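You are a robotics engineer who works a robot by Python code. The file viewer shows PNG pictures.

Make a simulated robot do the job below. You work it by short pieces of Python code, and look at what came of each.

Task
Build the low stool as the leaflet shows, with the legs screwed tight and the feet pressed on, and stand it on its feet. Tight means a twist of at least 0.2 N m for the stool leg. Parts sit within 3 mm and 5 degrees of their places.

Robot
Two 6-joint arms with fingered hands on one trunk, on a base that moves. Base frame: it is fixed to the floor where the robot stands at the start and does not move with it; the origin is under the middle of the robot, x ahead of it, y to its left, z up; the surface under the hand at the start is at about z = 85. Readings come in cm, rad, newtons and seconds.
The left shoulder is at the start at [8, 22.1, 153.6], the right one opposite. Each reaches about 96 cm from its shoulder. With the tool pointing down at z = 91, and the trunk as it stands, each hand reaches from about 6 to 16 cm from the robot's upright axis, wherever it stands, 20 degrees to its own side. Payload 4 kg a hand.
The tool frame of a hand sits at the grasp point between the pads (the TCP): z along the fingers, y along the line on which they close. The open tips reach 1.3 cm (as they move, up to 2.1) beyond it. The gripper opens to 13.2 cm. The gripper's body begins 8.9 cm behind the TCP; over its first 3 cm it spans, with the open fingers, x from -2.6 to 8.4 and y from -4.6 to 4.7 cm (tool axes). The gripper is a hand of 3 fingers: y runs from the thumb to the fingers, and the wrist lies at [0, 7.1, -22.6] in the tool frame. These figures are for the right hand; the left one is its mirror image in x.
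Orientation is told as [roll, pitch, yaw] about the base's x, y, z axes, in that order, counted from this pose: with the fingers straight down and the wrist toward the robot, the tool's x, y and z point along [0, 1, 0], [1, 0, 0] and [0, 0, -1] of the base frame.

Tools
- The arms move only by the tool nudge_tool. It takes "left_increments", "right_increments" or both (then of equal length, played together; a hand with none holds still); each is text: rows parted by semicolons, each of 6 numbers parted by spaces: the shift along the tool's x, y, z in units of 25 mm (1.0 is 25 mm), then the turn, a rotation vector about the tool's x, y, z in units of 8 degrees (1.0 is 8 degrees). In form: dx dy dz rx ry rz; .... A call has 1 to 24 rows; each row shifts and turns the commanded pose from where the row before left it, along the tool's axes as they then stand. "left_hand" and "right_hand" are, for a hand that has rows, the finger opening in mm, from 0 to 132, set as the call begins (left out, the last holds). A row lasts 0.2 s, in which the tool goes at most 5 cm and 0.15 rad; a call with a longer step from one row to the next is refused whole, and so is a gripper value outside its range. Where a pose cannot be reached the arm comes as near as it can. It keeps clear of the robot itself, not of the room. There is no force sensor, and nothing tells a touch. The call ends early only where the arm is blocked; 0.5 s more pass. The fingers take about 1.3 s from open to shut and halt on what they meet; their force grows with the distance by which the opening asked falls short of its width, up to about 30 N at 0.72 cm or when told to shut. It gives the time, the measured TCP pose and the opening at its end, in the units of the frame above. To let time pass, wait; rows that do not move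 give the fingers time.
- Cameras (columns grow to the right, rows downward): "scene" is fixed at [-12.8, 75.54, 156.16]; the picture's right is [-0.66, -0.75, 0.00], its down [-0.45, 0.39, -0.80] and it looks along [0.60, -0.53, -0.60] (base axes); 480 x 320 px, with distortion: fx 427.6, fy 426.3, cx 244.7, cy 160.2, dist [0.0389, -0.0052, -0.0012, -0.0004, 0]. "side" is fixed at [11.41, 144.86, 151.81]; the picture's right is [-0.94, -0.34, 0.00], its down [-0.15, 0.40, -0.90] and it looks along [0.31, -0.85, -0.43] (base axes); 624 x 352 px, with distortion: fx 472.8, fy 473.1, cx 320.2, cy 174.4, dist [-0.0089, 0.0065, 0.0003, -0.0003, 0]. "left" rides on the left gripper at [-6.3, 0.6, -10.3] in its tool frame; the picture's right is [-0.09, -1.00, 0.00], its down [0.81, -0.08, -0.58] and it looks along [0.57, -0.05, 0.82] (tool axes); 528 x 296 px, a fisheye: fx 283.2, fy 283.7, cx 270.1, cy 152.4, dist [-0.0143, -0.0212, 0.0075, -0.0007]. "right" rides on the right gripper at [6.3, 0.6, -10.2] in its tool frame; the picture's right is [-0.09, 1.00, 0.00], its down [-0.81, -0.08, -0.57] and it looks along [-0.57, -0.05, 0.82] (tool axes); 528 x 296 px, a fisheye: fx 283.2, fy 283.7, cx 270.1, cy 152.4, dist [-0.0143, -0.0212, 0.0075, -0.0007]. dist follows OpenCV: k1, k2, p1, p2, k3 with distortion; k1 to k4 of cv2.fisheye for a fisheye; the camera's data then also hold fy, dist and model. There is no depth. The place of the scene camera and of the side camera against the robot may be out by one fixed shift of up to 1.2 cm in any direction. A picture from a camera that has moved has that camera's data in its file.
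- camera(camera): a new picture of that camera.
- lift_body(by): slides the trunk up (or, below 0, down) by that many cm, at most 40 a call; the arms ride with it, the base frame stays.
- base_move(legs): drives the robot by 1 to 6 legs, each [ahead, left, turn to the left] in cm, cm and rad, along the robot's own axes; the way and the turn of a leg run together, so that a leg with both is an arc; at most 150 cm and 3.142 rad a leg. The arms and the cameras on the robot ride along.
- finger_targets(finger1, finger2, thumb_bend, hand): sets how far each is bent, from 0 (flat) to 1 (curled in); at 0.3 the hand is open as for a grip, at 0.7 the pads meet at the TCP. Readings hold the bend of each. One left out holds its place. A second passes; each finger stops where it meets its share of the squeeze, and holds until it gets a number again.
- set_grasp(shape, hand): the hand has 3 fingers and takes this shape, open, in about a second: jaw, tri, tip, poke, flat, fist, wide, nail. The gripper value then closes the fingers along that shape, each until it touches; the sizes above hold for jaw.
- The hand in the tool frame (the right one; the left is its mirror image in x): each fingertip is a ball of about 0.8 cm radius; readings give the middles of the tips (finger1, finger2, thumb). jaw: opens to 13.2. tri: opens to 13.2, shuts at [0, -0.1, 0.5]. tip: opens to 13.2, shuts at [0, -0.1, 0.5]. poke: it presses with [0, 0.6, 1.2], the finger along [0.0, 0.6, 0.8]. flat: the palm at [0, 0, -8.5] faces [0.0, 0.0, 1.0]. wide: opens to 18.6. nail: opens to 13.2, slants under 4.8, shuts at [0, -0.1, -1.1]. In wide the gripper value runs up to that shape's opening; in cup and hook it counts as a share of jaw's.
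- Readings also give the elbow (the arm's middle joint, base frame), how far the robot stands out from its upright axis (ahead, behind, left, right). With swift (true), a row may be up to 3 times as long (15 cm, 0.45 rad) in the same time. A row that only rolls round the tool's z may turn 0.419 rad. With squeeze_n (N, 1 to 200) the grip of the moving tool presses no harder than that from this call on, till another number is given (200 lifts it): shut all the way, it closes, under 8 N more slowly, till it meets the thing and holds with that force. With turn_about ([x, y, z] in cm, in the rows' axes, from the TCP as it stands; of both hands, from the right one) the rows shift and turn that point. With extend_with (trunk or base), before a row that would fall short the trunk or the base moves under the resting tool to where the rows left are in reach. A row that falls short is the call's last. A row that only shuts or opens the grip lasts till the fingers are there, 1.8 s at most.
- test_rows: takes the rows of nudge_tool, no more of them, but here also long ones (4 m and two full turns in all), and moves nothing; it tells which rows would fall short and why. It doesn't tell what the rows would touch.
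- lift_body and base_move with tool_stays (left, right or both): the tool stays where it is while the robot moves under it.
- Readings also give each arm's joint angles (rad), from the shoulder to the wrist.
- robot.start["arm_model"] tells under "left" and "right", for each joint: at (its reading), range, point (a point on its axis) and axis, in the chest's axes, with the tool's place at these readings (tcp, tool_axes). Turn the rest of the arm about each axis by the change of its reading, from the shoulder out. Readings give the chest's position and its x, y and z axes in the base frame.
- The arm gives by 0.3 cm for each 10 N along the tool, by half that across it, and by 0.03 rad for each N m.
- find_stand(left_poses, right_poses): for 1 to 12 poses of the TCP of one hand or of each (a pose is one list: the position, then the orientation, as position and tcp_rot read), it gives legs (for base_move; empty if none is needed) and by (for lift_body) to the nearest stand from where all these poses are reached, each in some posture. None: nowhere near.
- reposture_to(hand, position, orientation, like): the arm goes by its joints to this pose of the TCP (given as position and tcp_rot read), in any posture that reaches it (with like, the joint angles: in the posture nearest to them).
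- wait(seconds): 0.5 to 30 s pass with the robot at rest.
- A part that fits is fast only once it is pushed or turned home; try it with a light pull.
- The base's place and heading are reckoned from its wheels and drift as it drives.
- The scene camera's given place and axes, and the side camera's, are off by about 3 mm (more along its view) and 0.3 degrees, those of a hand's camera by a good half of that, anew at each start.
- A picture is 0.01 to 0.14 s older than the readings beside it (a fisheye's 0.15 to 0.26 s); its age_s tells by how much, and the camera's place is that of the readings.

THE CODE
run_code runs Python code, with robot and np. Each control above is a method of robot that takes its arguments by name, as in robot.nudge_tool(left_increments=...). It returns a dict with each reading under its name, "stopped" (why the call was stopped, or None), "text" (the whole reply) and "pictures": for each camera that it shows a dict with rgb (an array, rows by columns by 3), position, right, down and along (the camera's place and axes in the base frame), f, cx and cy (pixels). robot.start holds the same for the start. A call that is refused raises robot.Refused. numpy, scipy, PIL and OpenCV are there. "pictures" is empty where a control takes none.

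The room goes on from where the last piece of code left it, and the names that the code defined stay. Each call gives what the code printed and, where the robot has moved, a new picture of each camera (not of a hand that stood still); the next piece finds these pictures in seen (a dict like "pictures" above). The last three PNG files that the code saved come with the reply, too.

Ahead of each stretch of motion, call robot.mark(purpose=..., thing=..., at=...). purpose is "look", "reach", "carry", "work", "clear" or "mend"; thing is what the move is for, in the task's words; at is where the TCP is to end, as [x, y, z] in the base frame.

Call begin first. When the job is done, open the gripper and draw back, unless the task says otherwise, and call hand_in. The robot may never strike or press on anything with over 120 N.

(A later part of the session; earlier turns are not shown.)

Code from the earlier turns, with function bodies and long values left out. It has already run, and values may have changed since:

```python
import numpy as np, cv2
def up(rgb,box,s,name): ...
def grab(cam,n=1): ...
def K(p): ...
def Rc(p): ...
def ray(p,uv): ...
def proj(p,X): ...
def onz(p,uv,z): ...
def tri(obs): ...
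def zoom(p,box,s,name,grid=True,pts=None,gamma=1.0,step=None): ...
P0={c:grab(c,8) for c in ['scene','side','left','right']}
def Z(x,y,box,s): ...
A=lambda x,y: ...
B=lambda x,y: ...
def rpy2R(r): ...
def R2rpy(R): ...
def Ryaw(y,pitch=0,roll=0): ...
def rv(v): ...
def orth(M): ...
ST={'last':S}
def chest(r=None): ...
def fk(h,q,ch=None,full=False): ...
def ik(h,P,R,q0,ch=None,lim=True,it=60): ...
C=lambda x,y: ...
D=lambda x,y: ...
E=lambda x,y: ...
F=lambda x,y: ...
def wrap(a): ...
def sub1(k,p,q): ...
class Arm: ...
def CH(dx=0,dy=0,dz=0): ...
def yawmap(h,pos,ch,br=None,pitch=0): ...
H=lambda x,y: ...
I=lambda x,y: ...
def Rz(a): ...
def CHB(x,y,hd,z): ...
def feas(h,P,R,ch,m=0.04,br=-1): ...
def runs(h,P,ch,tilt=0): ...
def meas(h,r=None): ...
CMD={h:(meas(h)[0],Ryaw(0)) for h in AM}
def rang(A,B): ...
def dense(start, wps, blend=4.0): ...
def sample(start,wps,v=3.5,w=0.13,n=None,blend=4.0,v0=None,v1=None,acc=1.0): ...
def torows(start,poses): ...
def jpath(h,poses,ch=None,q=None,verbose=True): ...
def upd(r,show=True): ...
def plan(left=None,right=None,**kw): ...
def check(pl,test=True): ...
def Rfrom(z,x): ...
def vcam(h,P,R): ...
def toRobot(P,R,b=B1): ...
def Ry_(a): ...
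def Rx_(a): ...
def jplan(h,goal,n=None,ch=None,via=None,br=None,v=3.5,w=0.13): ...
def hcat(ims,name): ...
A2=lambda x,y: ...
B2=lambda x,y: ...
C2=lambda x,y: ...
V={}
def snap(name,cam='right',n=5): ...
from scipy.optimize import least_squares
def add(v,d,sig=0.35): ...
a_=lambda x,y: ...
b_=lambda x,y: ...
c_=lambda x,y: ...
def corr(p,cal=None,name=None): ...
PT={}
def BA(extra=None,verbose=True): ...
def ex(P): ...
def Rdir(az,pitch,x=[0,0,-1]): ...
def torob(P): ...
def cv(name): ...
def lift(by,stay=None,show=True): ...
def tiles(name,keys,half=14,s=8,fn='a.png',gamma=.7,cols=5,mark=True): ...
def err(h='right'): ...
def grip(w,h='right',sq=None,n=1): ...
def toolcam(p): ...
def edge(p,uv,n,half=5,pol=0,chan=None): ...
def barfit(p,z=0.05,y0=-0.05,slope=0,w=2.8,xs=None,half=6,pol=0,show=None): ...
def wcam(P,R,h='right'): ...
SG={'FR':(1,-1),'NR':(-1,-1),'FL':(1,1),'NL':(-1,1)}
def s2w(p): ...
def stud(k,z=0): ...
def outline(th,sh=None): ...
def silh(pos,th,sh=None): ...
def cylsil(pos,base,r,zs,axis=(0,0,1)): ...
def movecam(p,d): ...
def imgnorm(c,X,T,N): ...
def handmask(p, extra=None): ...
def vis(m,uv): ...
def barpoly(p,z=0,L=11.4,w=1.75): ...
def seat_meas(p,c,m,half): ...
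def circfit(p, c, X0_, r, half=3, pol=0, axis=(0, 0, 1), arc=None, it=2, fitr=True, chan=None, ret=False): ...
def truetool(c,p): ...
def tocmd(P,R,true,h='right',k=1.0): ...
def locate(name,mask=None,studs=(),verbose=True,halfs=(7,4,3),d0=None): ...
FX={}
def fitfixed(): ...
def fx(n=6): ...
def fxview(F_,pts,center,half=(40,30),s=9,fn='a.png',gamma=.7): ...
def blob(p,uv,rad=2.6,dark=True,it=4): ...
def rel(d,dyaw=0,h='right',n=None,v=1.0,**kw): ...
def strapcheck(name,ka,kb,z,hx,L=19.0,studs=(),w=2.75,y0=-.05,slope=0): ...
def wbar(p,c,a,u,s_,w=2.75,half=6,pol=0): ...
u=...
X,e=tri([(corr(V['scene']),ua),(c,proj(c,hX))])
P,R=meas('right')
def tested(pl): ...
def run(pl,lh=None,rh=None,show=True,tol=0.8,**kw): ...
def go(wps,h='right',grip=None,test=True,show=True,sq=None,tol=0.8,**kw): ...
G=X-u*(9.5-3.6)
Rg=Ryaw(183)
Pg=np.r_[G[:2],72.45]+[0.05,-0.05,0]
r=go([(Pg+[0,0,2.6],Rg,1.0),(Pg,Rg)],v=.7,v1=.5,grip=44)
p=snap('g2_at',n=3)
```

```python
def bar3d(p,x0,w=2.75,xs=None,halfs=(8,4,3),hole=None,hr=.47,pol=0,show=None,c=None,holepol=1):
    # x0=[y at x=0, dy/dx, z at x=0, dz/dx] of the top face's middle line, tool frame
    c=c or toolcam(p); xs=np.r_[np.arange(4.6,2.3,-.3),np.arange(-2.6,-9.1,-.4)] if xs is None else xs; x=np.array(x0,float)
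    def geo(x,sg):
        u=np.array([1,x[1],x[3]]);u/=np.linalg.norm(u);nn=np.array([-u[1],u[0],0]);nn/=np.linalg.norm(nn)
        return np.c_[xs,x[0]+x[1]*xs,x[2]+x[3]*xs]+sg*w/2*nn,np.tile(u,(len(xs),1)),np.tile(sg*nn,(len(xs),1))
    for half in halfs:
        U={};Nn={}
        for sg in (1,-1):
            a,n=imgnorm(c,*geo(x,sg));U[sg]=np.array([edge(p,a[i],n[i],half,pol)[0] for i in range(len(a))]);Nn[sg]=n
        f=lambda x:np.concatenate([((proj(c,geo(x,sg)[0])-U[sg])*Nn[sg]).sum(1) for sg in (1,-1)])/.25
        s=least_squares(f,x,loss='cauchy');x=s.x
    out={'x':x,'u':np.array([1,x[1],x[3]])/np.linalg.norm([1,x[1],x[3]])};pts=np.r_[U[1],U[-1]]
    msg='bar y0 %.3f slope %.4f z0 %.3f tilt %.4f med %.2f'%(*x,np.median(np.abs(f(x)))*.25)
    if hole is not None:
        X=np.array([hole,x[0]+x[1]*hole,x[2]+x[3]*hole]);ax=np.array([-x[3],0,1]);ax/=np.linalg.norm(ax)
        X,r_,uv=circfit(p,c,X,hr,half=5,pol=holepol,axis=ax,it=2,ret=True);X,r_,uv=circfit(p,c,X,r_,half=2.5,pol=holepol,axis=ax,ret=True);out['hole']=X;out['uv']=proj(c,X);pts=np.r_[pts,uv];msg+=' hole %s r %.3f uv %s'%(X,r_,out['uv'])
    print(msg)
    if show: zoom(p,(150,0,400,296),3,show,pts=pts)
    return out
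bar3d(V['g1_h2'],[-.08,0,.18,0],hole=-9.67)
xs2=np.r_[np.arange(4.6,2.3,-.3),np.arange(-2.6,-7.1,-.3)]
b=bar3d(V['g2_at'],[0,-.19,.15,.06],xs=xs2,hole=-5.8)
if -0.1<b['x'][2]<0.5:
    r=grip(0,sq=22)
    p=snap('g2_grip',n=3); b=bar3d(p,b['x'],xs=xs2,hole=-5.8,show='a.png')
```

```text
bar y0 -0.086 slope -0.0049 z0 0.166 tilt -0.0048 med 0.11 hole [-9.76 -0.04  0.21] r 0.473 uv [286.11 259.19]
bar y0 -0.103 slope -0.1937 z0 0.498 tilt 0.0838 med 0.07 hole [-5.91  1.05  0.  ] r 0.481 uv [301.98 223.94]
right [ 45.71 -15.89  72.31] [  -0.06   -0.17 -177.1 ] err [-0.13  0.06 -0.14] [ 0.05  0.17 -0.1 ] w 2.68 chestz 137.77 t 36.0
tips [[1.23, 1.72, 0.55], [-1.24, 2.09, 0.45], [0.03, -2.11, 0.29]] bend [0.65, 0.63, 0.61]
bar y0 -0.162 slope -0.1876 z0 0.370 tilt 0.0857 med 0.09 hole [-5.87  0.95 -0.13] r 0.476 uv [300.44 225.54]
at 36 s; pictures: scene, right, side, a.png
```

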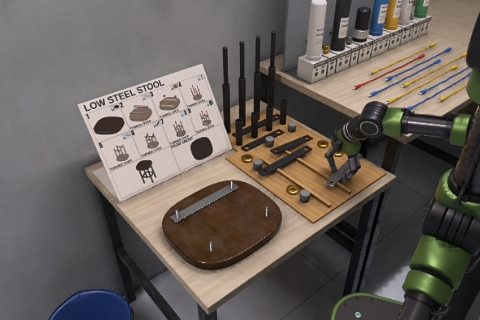

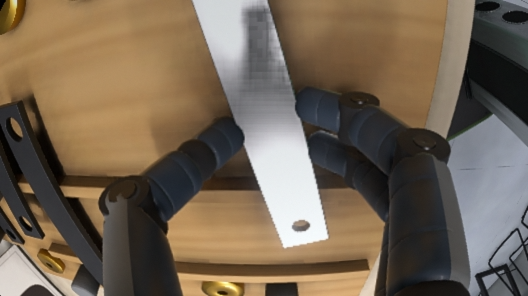

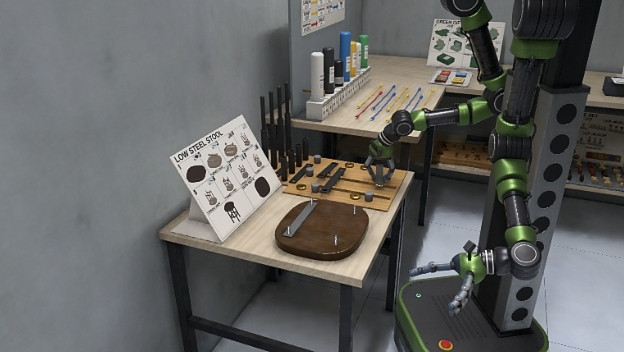

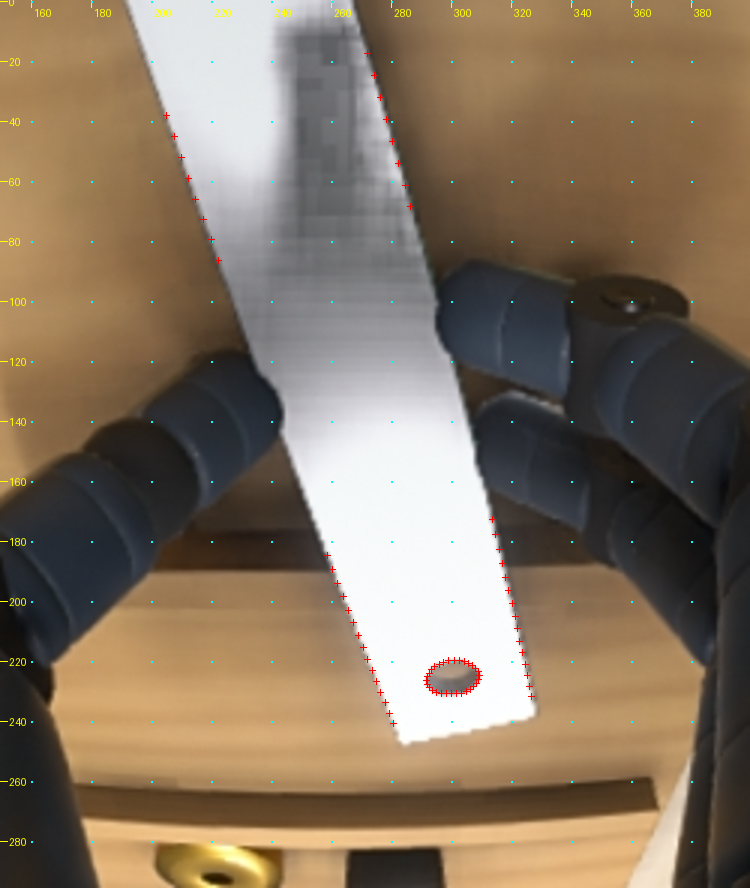

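```python
def barpose(b,A_,B_,ztop):
    # hand pose that puts the seen hole over A_ and the other hole toward B_, top face at ztop
    u=b['u'];nn=np.array([-u[1],u[0],0]);nn/=np.linalg.norm(nn);Ft=np.c_[u,nn,np.cross(u,nn)]
    uw=np.array(B_,float)-A_;uw[2]=0;uw/=np.linalg.norm(uw);dn=np.array([0,0,-1.]);Fw=np.c_[uw,np.cross(dn,uw),dn]
    R=Fw@Ft.T;return np.r_[A_[:2],ztop]-R@b['hole'],R
def barmask(p,b,L=19,w=1.8,end=2.1):
    s=np.linspace(-end,L+end,30);u=b['u'];nn=np.array([-u[1],u[0],0]);X=b['hole']+np.outer(s,u)
    return handmask(p,proj(toolcam(p),np.r_[X+w*nn,X[::-1]-w*nn]))
Pt,Rt=barpose(b,stud('NL'),stud('NR'),77.8);print(Pt,np.degrees(R2rpy(Rt)))
robot.mark(purpose='carry',thing='second steel strap',at=[float(Pt[0]),float(Pt[1]),74.3])
P,R=CMD['right']
r=go([(P+[0,.3,5.5],R,2.5),((46.2,2,80),Rt,6),(Pt+[0,-2,1.2],Rt,2),(Pt,Rt)],v=3,v0=.5,v1=.5)
p=snap('g2_hov'); b=bar3d(p,b['x'],xs=xs2,hole=b['hole'][0],halfs=(12,6,3))
c,tt=locate('g2_hov',barmask(p,b),studs=['FL'])
zoom(p,(0,0,528,296),2.6,'a.png',gamma=.7,pts=np.r_[p['edges'],proj(c,[stud(k,3) for k in SG])])
sp=np.array([b['hole'],b['hole']+19*b['u']])@tt[1].T+tt[0];print(sp-[stud('NL',3),stud('NR',3)])
F_=fx();fxview(F_,sp,sp.mean(0)-[0,0,1],half=(44,32),s=8,fn='b.png')
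```

```text
[46.56 27.84 78.17] [  4.73   0.89 169.21]
right [46.67 27.89 77.86] [  4.87   0.97 168.91] err [ 0.11  0.05 -0.31] [-0.15 -0.06 -0.31] w 2.6 chestz 137.7 t 40.7
bar y0 -0.093 slope -0.1368 z0 0.301 tilt 0.2014 med 0.10 hole [-5.77  0.7  -0.86] r 0.477 uv [296.77 234.92]
loc g2_hov n 59 0 med 0.07 d [-0.02 -0.11  0.09] [-0.1  -0.03  0.06] sd [0.05 0.08 0.04] tool [46.74 27.98 78.07] [  4.83   1.12 168.91]
[[ 0.43  0.05  2.57]
 [-0.58  0.2   0.47]]
at 41 s; pictures: scene, right, side, a.png, b.png
```

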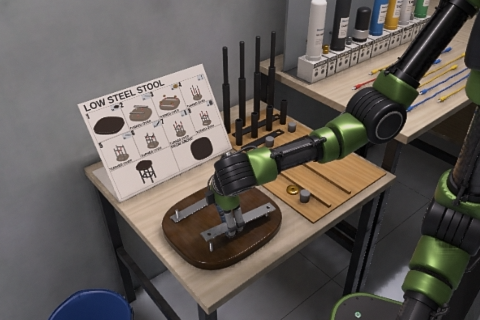

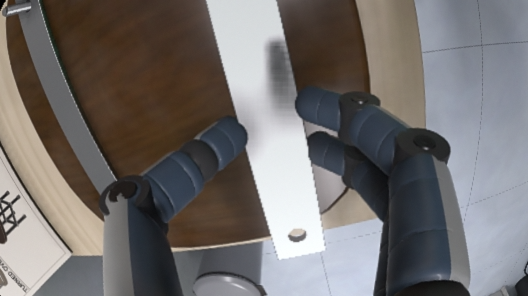

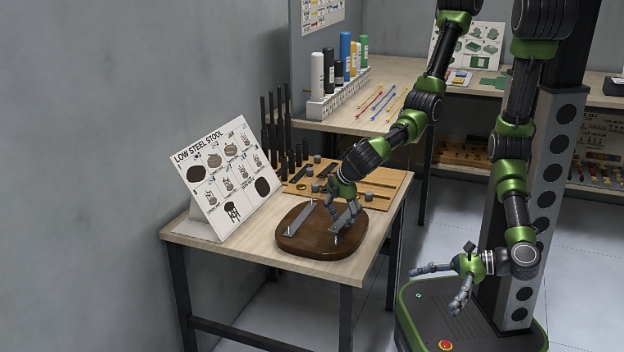

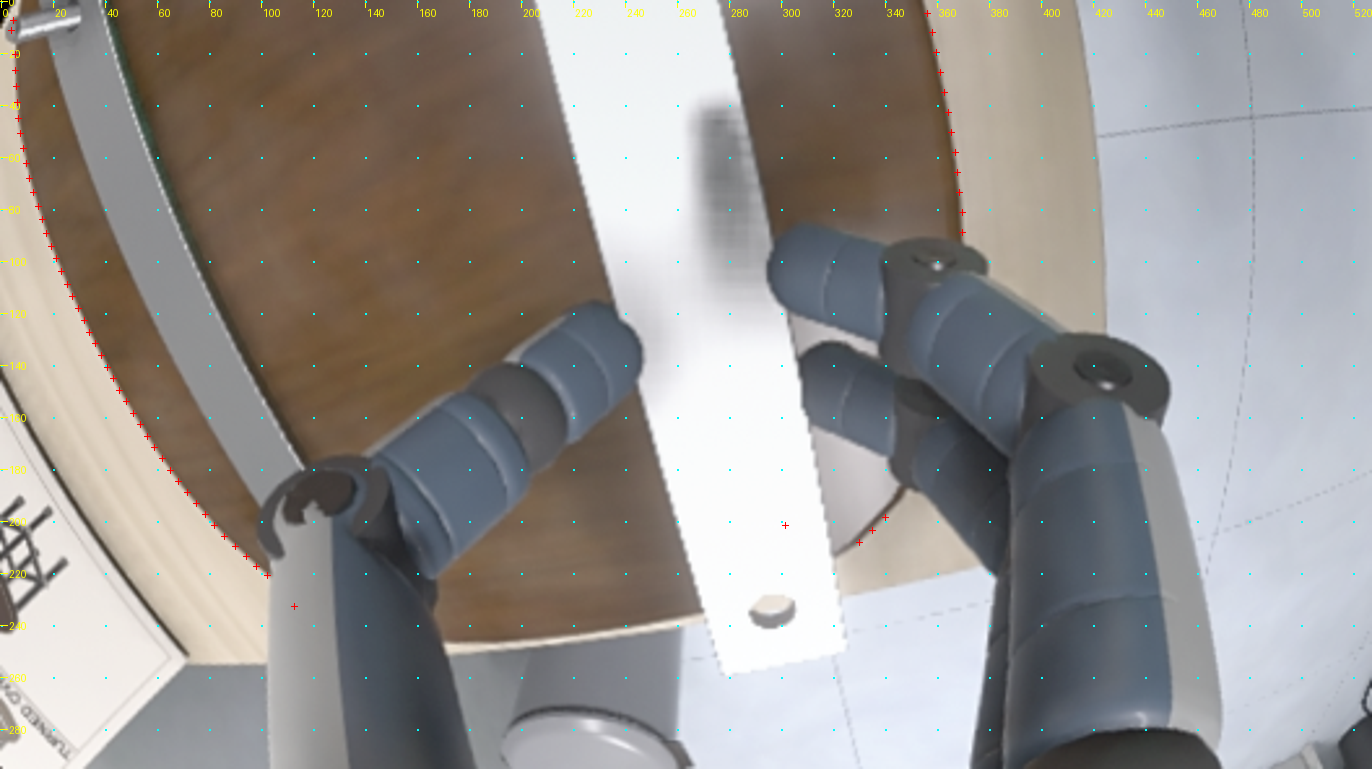

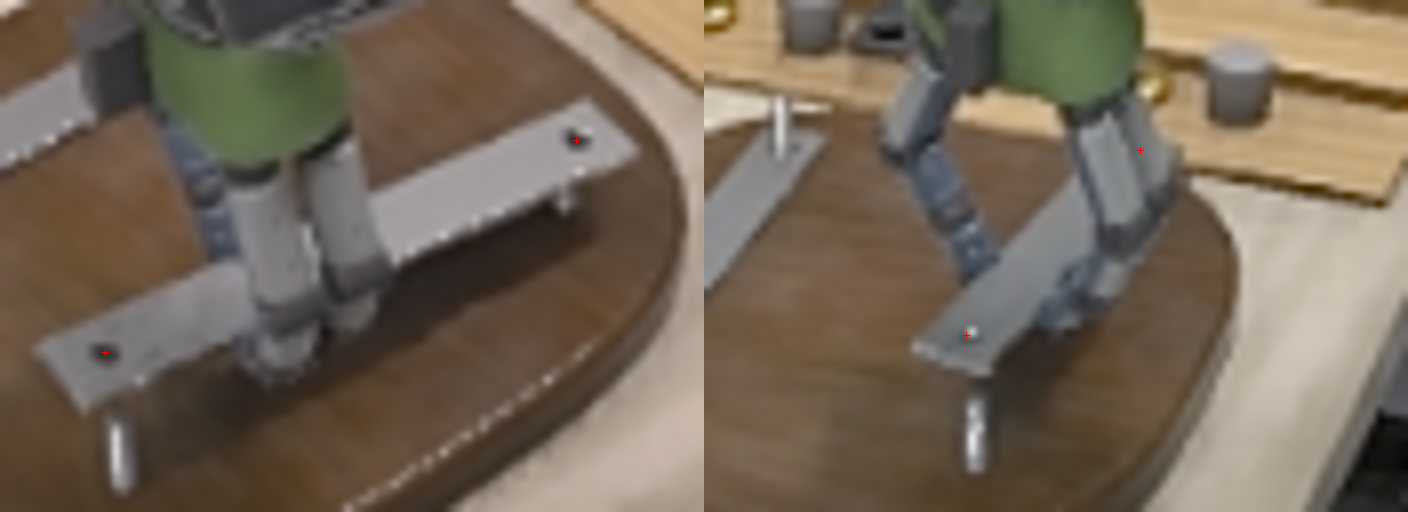

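```python
def barpose2(b,A_,B_,L=19):
    # hole a over A_, hole b over B_ (heights as given), centred
    u=b['u'];nn=np.array([-u[1],u[0],0]);nn/=np.linalg.norm(nn);Ft=np.c_[u,nn,np.cross(u,nn)]
    uw=np.array(B_,float)-A_;uw/=np.linalg.norm(uw);nw=np.cross([0,0,-1.],uw);nw/=np.linalg.norm(nw);Fw=np.c_[uw,nw,np.cross(uw,nw)]
    R=Fw@Ft.T;return (np.array(A_)+B_)/2-R@(b['hole']+u*L/2),R
def strapview(name,b,ka,kb,xs,studs=(),fixed=True):
    p=snap(name); b=bar3d(p,b['x'],xs=xs,hole=b['hole'][0],halfs=(12,6,3))
    c,tt=locate(name,barmask(p,b),studs=studs)
    sp=np.array([b['hole'],b['hole']+19*b['u']])@tt[1].T+tt[0];print('holes - studs',(sp-[stud(ka,3),stud(kb,3)]).tolist().__len__(),sp[0]-stud(ka,3),sp[1]-stud(kb,3))
    if fixed:
        F_=fx(5);fxview(F_,sp,sp.mean(0)-[0,0,1],half=(44,32),s=8,fn='b.png')
        for i in (0,1):
            u0=proj(FX['scene'],sp[i]);print(' scene blob-pred',blob(F_['scene'],u0)-u0)
    return b,tt,sp
Pt,Rt=barpose2(b,stud('NL',3.95),stud('NR',3.55));Pc,Rcm=tocmd(Pt,Rt,tt,k=.6);print(Pt,np.degrees(R2rpy(Rt)))
r=go([(Pc,Rcm)],v=.7,w=.04,v1=.3)
b,tt,sp=strapview('g2_h2',b,'NL','NR',xs2)
```

```text
[46.63 27.9  76.97] [  9.99   1.36 172.13]
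right [46.57 27.88 76.89] [ 10.03   1.43 172.12] err [ 0.05  0.06 -0.14] [-0.13 -0.19 -0.2 ] w 2.6 chestz 137.7 t 41.8
bar y0 -0.129 slope -0.1326 z0 0.315 tilt 0.2173 med 0.07 hole [-5.73  0.65 -0.93] r 0.475 uv [295.81 235.54]
loc g2_h2 n 63 0 med 0.08 d [-0.07  0.07  0.12] [ 0.27 -0.06 -0.08] sd [0.05 0.07 0.04] tool [46.64 28.01 76.99] [  9.78   1.36 171.97]
holes - studs 2 [0.08 0.08 1.07] [-0.05  0.09  0.31]
 scene blob-pred [ 0.19 -0.13]
 scene blob-pred [-0.27  0.03]
at 42 s; pictures: scene, right, side, b.png
```

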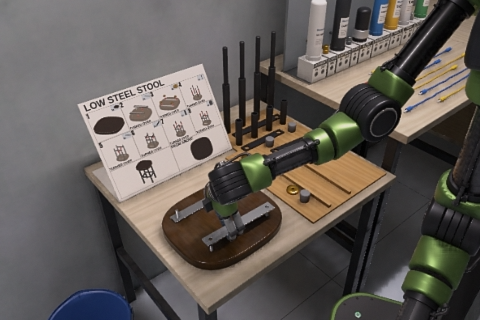

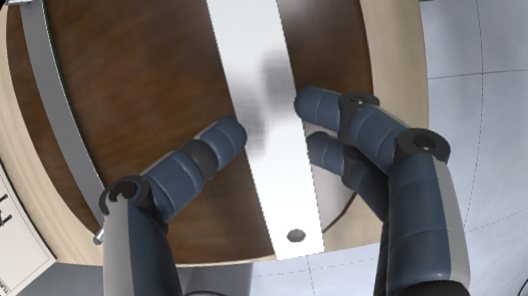

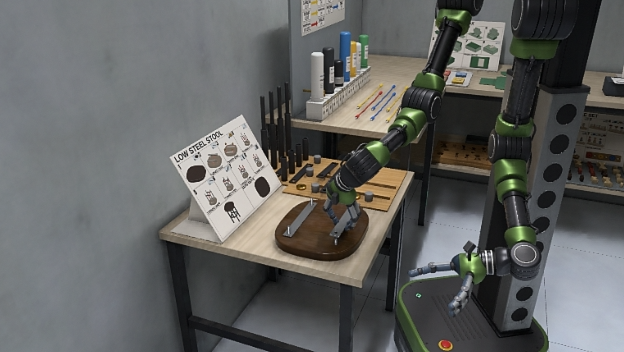

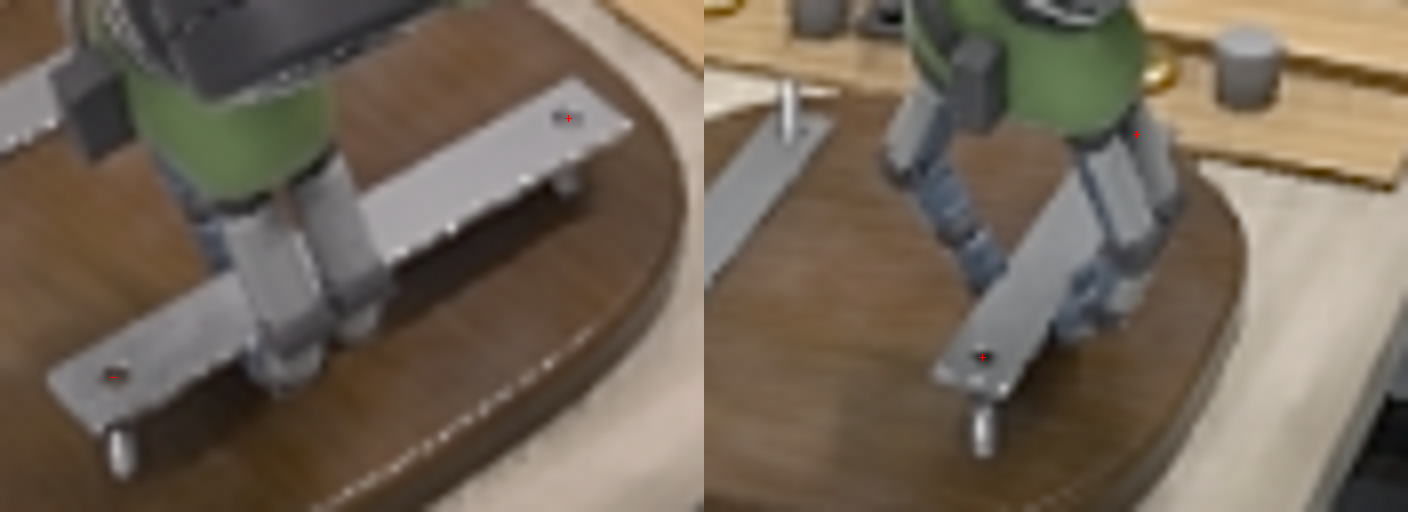

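```python
P1_,R1_=tocmd(*barpose2(b,stud('NL',3.7),stud('NR',3.25)),tt)
P2_,R2_=tocmd(*barpose2(b,stud('NL',2.6),stud('NR',2.5)),tt)
r=go([(P1_,R1_,.1),(P2_,R2_)],v=.25,w=.02,v1=.25)
b,tt,sp=strapview('g2_h3',b,'NL','NR',xs2)
zoom(V['g2_h3'],(265,210,330,265),11,'a.png',step=5)
```

```text
right [46.69 27.82 75.73] [ 12.26   1.43 172.69] err [ 0.21  0.07 -0.03] [-0.37  0.03 -0.07] w 2.51 chestz 137.7 t 43.4
bar y0 -0.114 slope -0.1219 z0 0.724 tilt 0.3179 med 0.14 hole [-5.85  0.65 -1.13] r 0.486 uv [296.26 239.84]
loc g2_h3 n 57 0 med 0.07 d [0.04 0.04 0.07] [ 0.09 -0.03  0.02] sd [0.05 0.07 0.04] tool [46.66 27.9  75.85] [ 12.17   1.42 172.78]
holes - studs 2 [ 0.02  0.12 -0.14] [-0.05  0.2  -1.89]
 scene blob-pred [ 0.36 -0.57]
 scene blob-pred [ 0.49 -0.9 ]
at 43 s; pictures: scene, right, side, b.png, a.png
```

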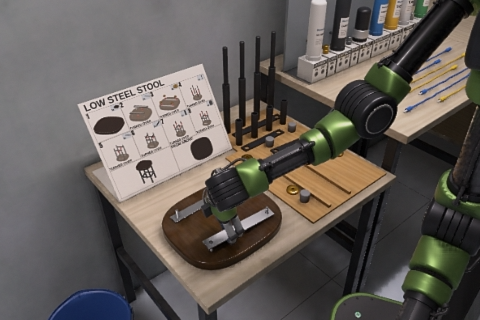

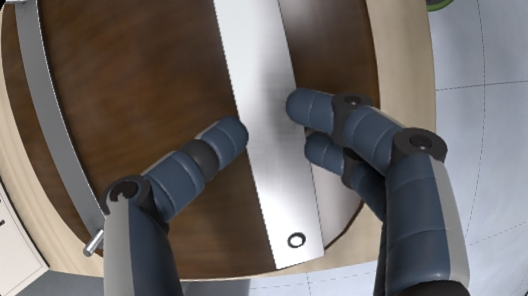

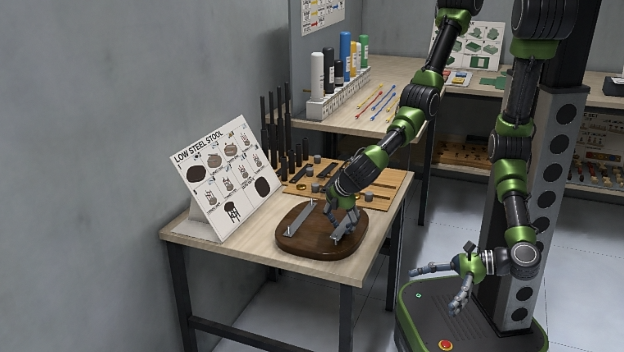

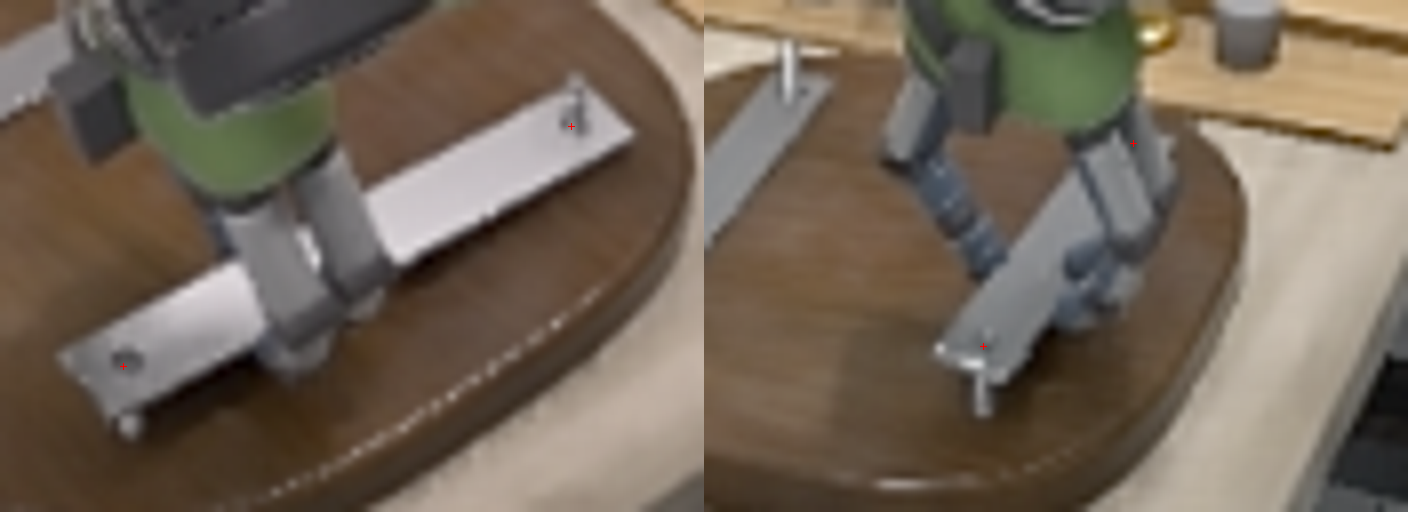

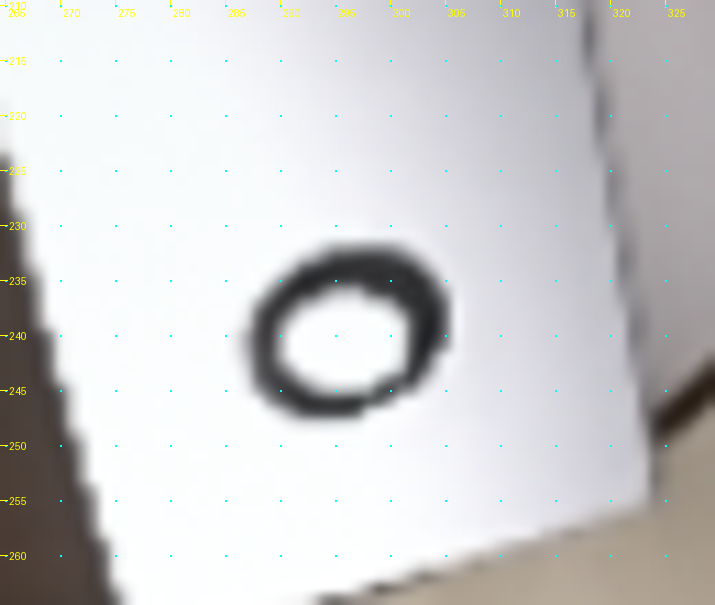

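```python
r=rel([0,-.03,-.8],v=.3)
robot.mark(purpose='clear',thing='second steel strap',at=[46.6,27.8,78])
P,R=CMD['right']
r=go([(P+[0,0,.3],R,.1),(P+[0,0,3.0],R)],grip=54,v=.6,v0=.1,acc=.08)
print(r['right_fingertips'])
p=snap('g2_rel');F_=fx(4);fxview(F_,[stud(k,.4) for k in SG],stud('NR')*.5+stud('FL')*.5,half=(60,45),s=6,fn='b.png')
```

```text
right [46.56 27.78 75.09] [ 12.26   1.43 172.69] err [0.08 0.06 0.13] [-0.37  0.03 -0.07] w 2.48 chestz 137.7 t 44.3
right [46.53 27.81 77.99] [ 12.03   1.26 172.63] err [0.05 0.09 0.03] [-0.12  0.17 -0.12] w 5.31 chestz 137.7 t 46.3
[[1.27, 3.4, 0.5], [-1.27, 3.45, 0.53], [0.02, -3.6, 0.36]]
at 46 s; pictures: scene, right, side, b.png
```

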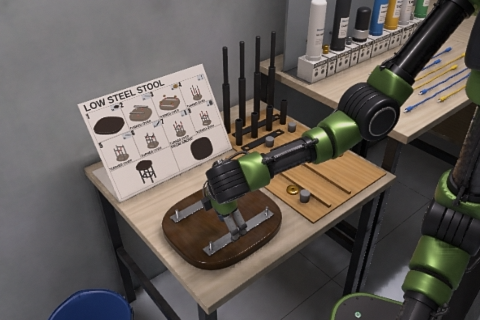

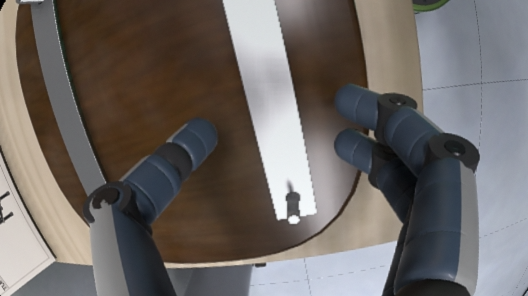

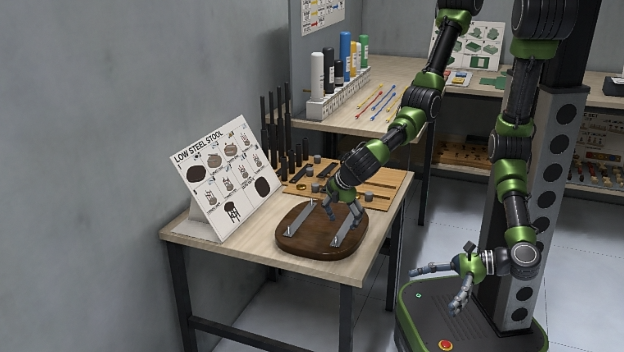

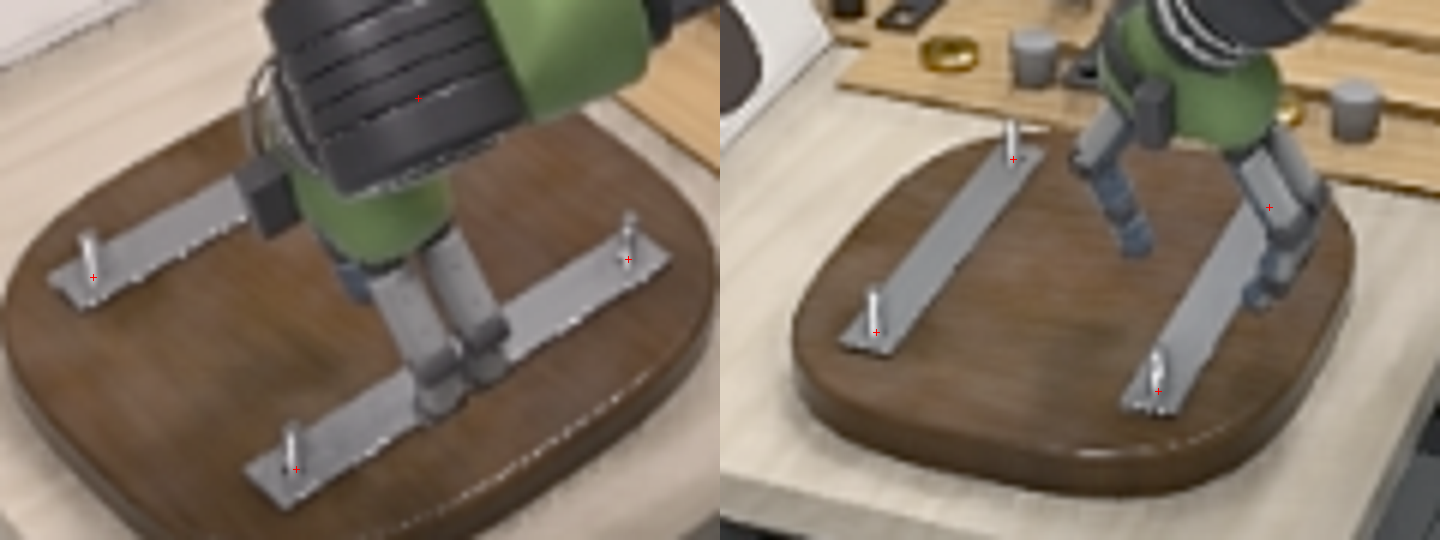

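```python
V['pre_r0']=dict(P0['right'],cam='right',pre=True)
c0=corr(V['pre_r0'])
print('other table edge',onz(c0,[(17,95),(110,62),(213,44),(330,39),(430,43),(520,60)],85).round(1).tolist())
print(onz(corr(V['pre_r']),[(238,70),(270,160),(310,250),(120,125),(20,190)],85).round(1).tolist())
print(onz(corr(V['scene']),[(300,88),(350,113),(406,137),(262,63)],85).round(1).tolist())
tc=toolcam(V['g1_hi'])
def onx(c,uv,x):
    d=ray(c,uv);return c['position']+d*(x-c['position'][0])/d[0]
for nm,uv in [('DIP',(379,100)),('PIP',(440,143))]: print(nm,onx(tc,uv,2.0),onx(tc,uv,2.2))
for nm,uv in [('thumb DIP',(187,158)),('thumb PIP',(115,192))]: print(nm,onx(tc,uv,0.0),onx(tc,uv,1.0))
print('tips',proj(tc,[[1.23,2.67,.56],[-1.26,2.55,.51],[.02,-2.64,.41]]))
# foot heights from the base arc
for v,k in [('g2_pre','foot2'),('g1_lo','foot3'),('tray','foot3'),('tray','foot4'),('g1_hi','foot1')]:
    c=cv(v);p=V[v];Xt,rt=circfit(p,c,PT[k],1.48,half=3);
    d=c['position']-Xt;az=np.arctan2(d[1],d[0]);th=az+np.radians(np.arange(-50,51,10));N=np.c_[np.cos(th),np.sin(th),0*th];T=np.cross([0,0,1],N);z=70.6
    for it in range(2):
        a,n=imgnorm(c,np.r_[Xt[:2],z]+rt*N,T,N);uv=np.array([edge(p,a[i],n[i],4,1)[0] for i in range(len(a))])
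        z=least_squares(lambda z:((proj(c,np.r_[Xt[:2],z]+rt*N)-uv)*n).sum(1),[z],loss='soft_l1').x[0]
    print(v,k,Xt,round(rt,2),round(z,2))
zoom(V['g2_pre'],(160,205,280,280),10,'a.png',gamma=.8)
zoom(V['g1_hi'],(80,60,480,296),3.4,'b.png',gamma=.6,pts=proj(tc,[[1.23,2.67,.56],[-1.26,2.55,.51],[.02,-2.64,.41]]))
```

```text
other table edge [[35.4, -30.9, 85.0], [47.0, -30.7, 85.0], [54.4, -30.9, 85.0], [61.3, -31.2, 85.0], [68.1, -31.3, 85.0], [78.0, -31.7, 85.0]]
[[34.0, -30.1, 85.0], [42.0, -31.3, 85.0], [57.3, -32.7, 85.0], [33.9, -41.1, 85.0], [34.2, -66.4, 85.0]]
[[76.4, -29.4, 85.0], [54.1, -28.7, 85.0], [34.7, -29.9, 85.0], [100.5, -33.6, 85.0]]
DIP [ 2.    3.99 -1.28] [ 2.2   3.83 -1.7 ]
PIP [ 2.    5.   -4.26] [ 2.2   4.79 -4.53]
thumb DIP [ 0.   -3.64 -1.18] [ 1.   -3.01 -2.61]
thumb PIP [ 0.   -6.35 -3.13] [ 1.   -5.29 -4.26]
tips [[334.34  99.53]
 [330.73 148.42]
 [215.99 135.08]]
g2_pre foot2 [45.67  0.41 73.6 ] 1.5 70.84
g1_lo foot3 [ 72.48 -11.22  73.62] 1.48 70.95
tray foot3 [ 72.55 -11.24  73.62] 1.46 70.89
tray foot4 [ 74.13 -23.8   73.61] 1.49 70.88
g1_hi foot1 [65.66  0.68 73.61] 1.46 70.91
at 46 s; pictures: a.png, b.png
```

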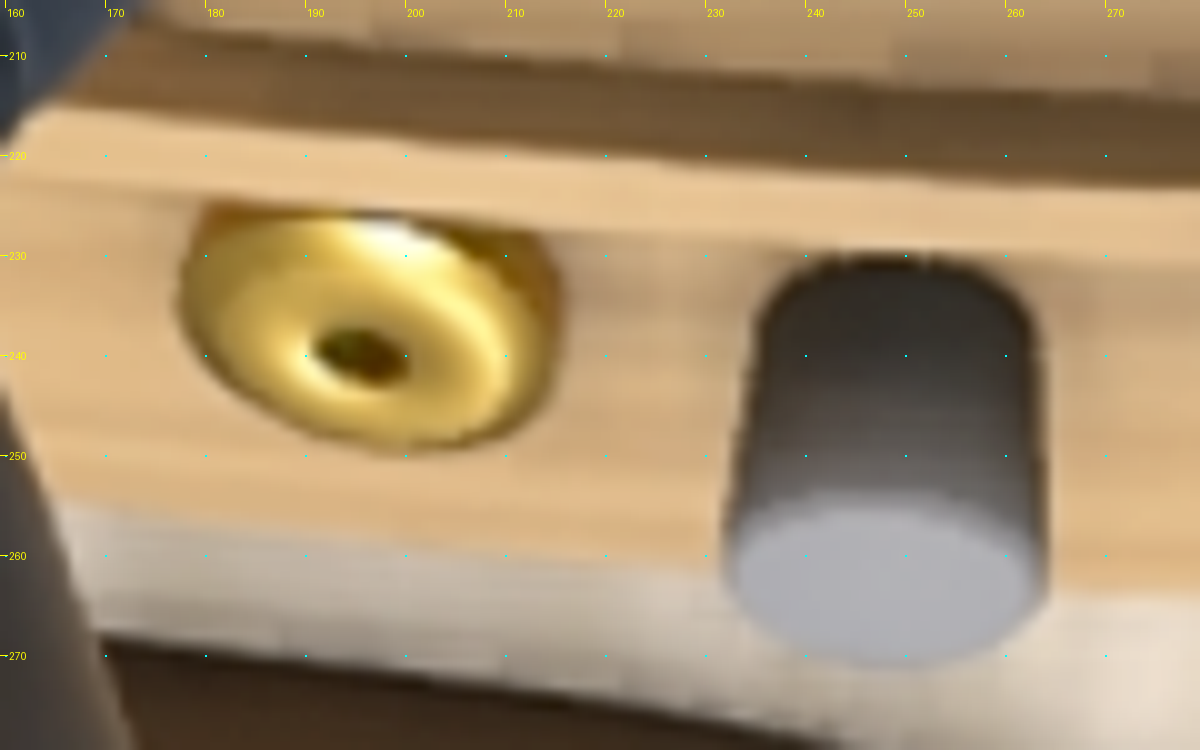

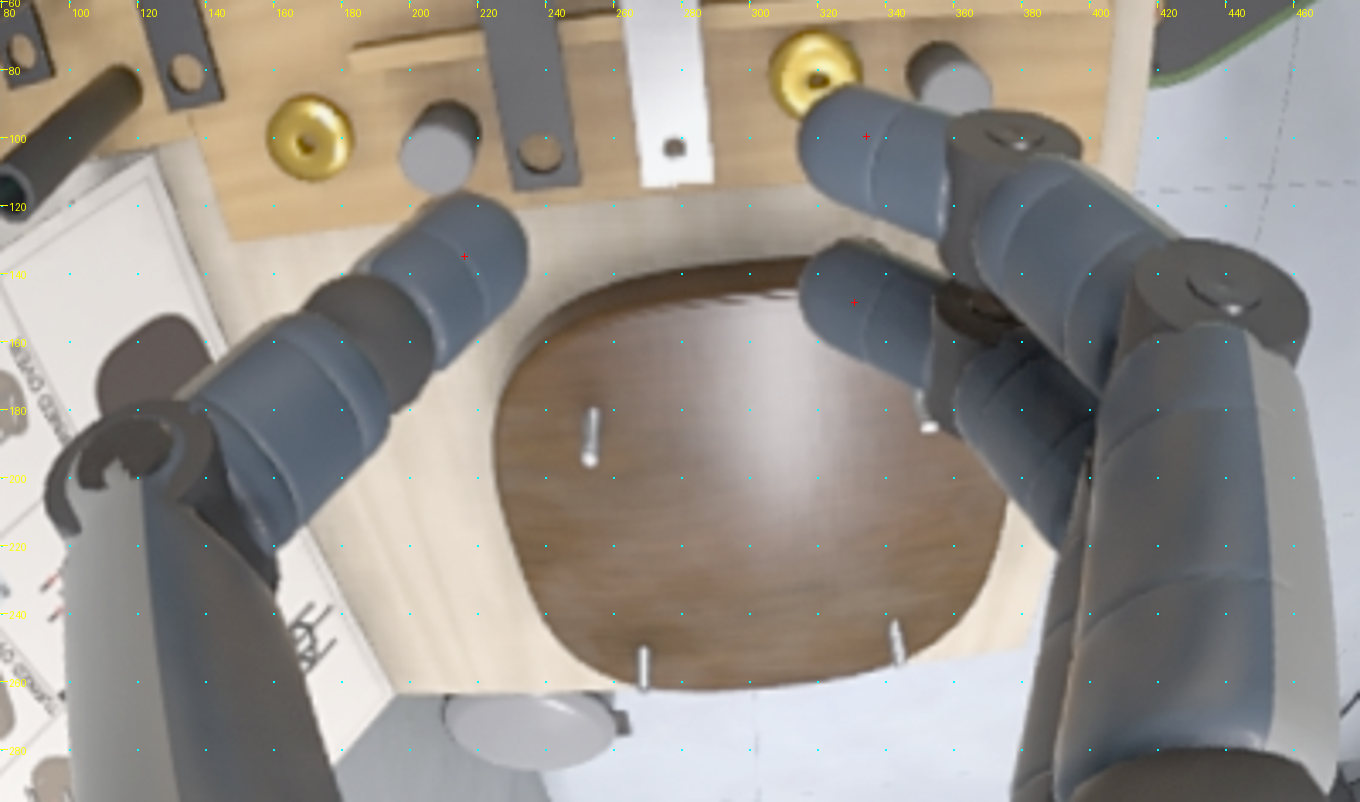

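```python
robot.mark(purpose='reach',thing='first brass disc',at=[71.6,-0.1,70.6])
r=robot.set_grasp(shape='nail',hand='right');upd(r,['right']);print(r['right_fingertips'],r['right_bend'])
P,R=CMD['right']
r=go([((52,20,80.5),Ryaw(160),6),((69,2,79.5),Ryaw(118),4),((71.6,-0.1,76),Ryaw(115))],grip=48)
print(r['right_fingertips'],r['right_bend'])
p=snap('d1_pre')
zoom(p,(0,0,528,296),2.6,'a.png',gamma=.7,pts=np.r_[proj(cv('d1_pre'),[PT[k] for k in ['disc1','b3a','sl1']]),proj(toolcam(p),r['right_fingertips'])])
F_=fx(4);fxview(F_,None,(71.6,0,79),half=(36,36),s=9,fn='b.png')
```

```text
right [46.57 27.78 78.01] [ 12.03   1.38 172.63] err [0.09 0.06 0.05] [-0.13  0.06 -0.12] w 13.01 chestz 137.7 t 47.2
[[1.2, 7.2, 0.64], [-1.25, 7.3, 0.57], [0.03, -7.42, 0.36]] [0.31, 0.3, 0.31]
right [71.54 -0.25 76.22] [  0.06   0.   114.71] err [-0.06 -0.15  0.22] [-0.02  0.05 -0.29] w 4.81 chestz 137.83 t 50.6
[[1.24, 3.23, -1.07], [-1.15, 3.11, -1.05], [-0.06, -3.36, -1.2]] [0.59, 0.59, 0.48]
at 51 s; pictures: scene, right, side, a.png, b.png
```

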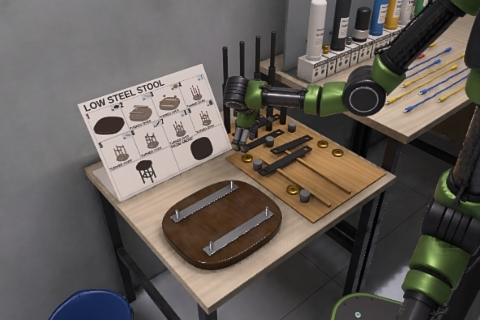

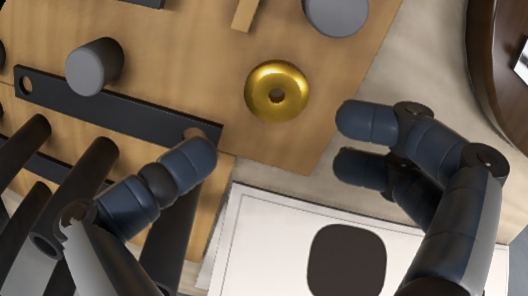

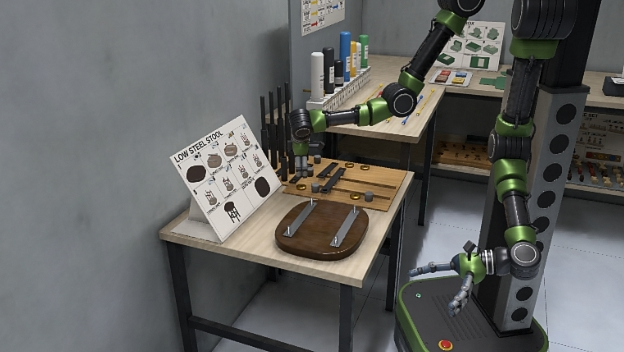

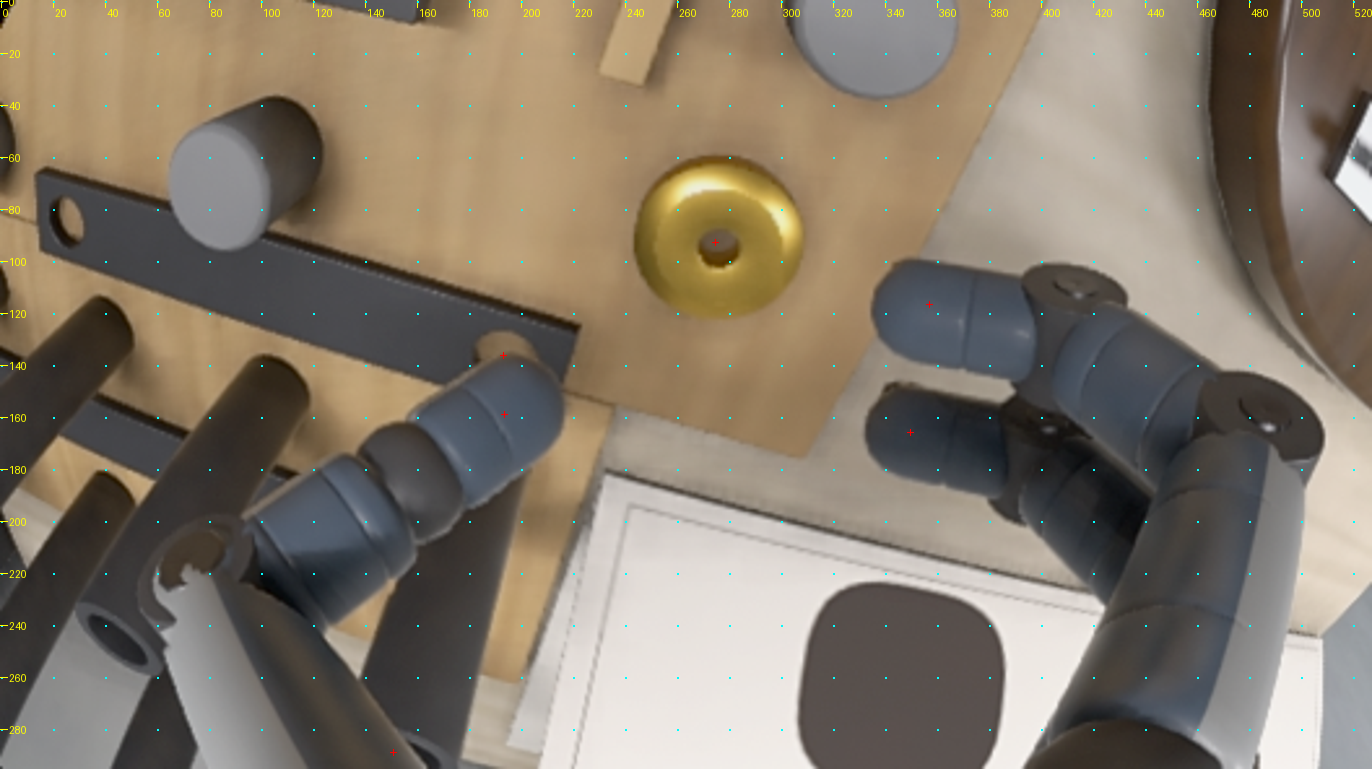

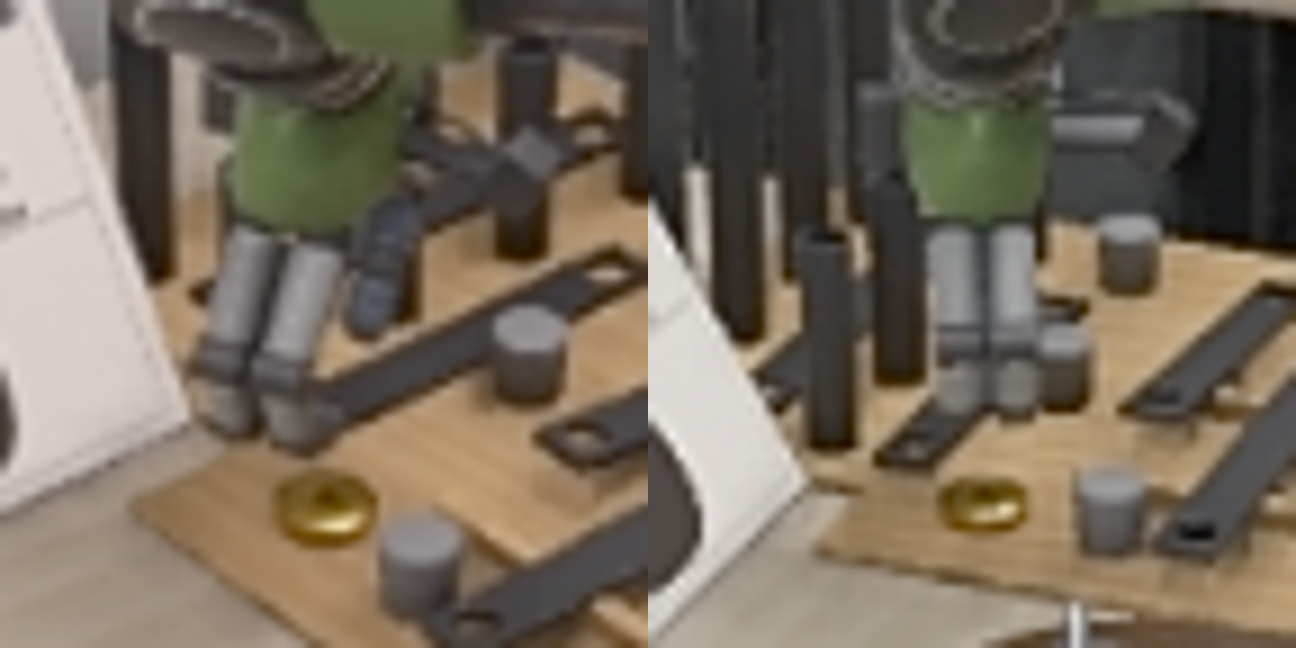

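```python
def discfit(p,c,X,ztop=71.65,th=.8,r=2.0,half=(8,4,3),show=None,skip=None):
    # outline of a flat disc: far half of the top rim and near half of the bottom rim
    X=np.array([X[0],X[1],ztop],float);a_=np.radians(np.arange(0,360,8.));N=np.c_[np.cos(a_),np.sin(a_),0*a_];T=np.cross([0,0,1],N)
    for h in half:
        near=N@(c['position']-X)>r;dz=np.where(near,-th+.05,-.05)[:,None]*[0,0,1]
        a,n=imgnorm(c,X+r*N+dz,T,N);e=[edge(p,a[i],n[i],h,1,chan=[0,0,1.]) for i in range(len(a))];uv=np.array([x[0] for x in e]);gs=np.array([x[1] for x in e]);k=(gs>6)&(a[:,1]>4)&(a[:,1]<291)
        s=least_squares(lambda x:(((proj(c,X+[x[0],x[1],0]+x[2]*N+dz)-uv)*n).sum(1)/.4)[k],[0,0,r],loss='cauchy');X=X+[s.x[0],s.x[1],0];r=s.x[2]
    print('disc',X,'r %.3f med %.2f n %d'%(r,np.median(np.abs(s.fun))*.4,k.sum()))
    if show:
        u=proj(c,X).astype(int);zoom(p,(u[0]-70,u[1]-60,u[0]+70,u[1]+60),6,show,pts=np.r_[uv[k],[proj(c,X)]])
    return X,r
c=cv('d1_pre');X,rr=discfit(p,c,PT['disc1'],show='a.png')
tt=truetool(c,p);print(tt[0],CMD['right'][0])
Rg=CMD['right'][1];Pg=np.r_[X[:2],70.4]-Rg@[0,0.05,0]-np.r_[(tt[0]-CMD['right'][0])[:2]*.6,0]
r=go([(Pg+[0,0,1.5],Rg,.5),(Pg,Rg)],v=1.6,v1=.25,acc=.3)
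print(r['right_fingertips'],r['right_bend'])
p=snap('d1_at',n=3);zoom(p,(150,40,420,240),4.5,'b.png')
```

```text
disc [71.65  0.01 71.65] r 1.881 med 0.09 n 45
[71.65 -0.14 76.24] [71.6 -0.1 76. ]
right [71.69 -0.03 70.69] [ -0.06   0.23 114.71] err [ 0.05 -0.02  0.29] [-0.18 -0.15 -0.29] w 4.76 chestz 137.74 t 52.3
[[1.24, 3.23, -1.07], [-1.14, 3.09, -1.08], [-0.08, -3.33, -1.27]] [0.59, 0.59, 0.48]
at 52 s; pictures: scene, right, side, a.png, b.png
```

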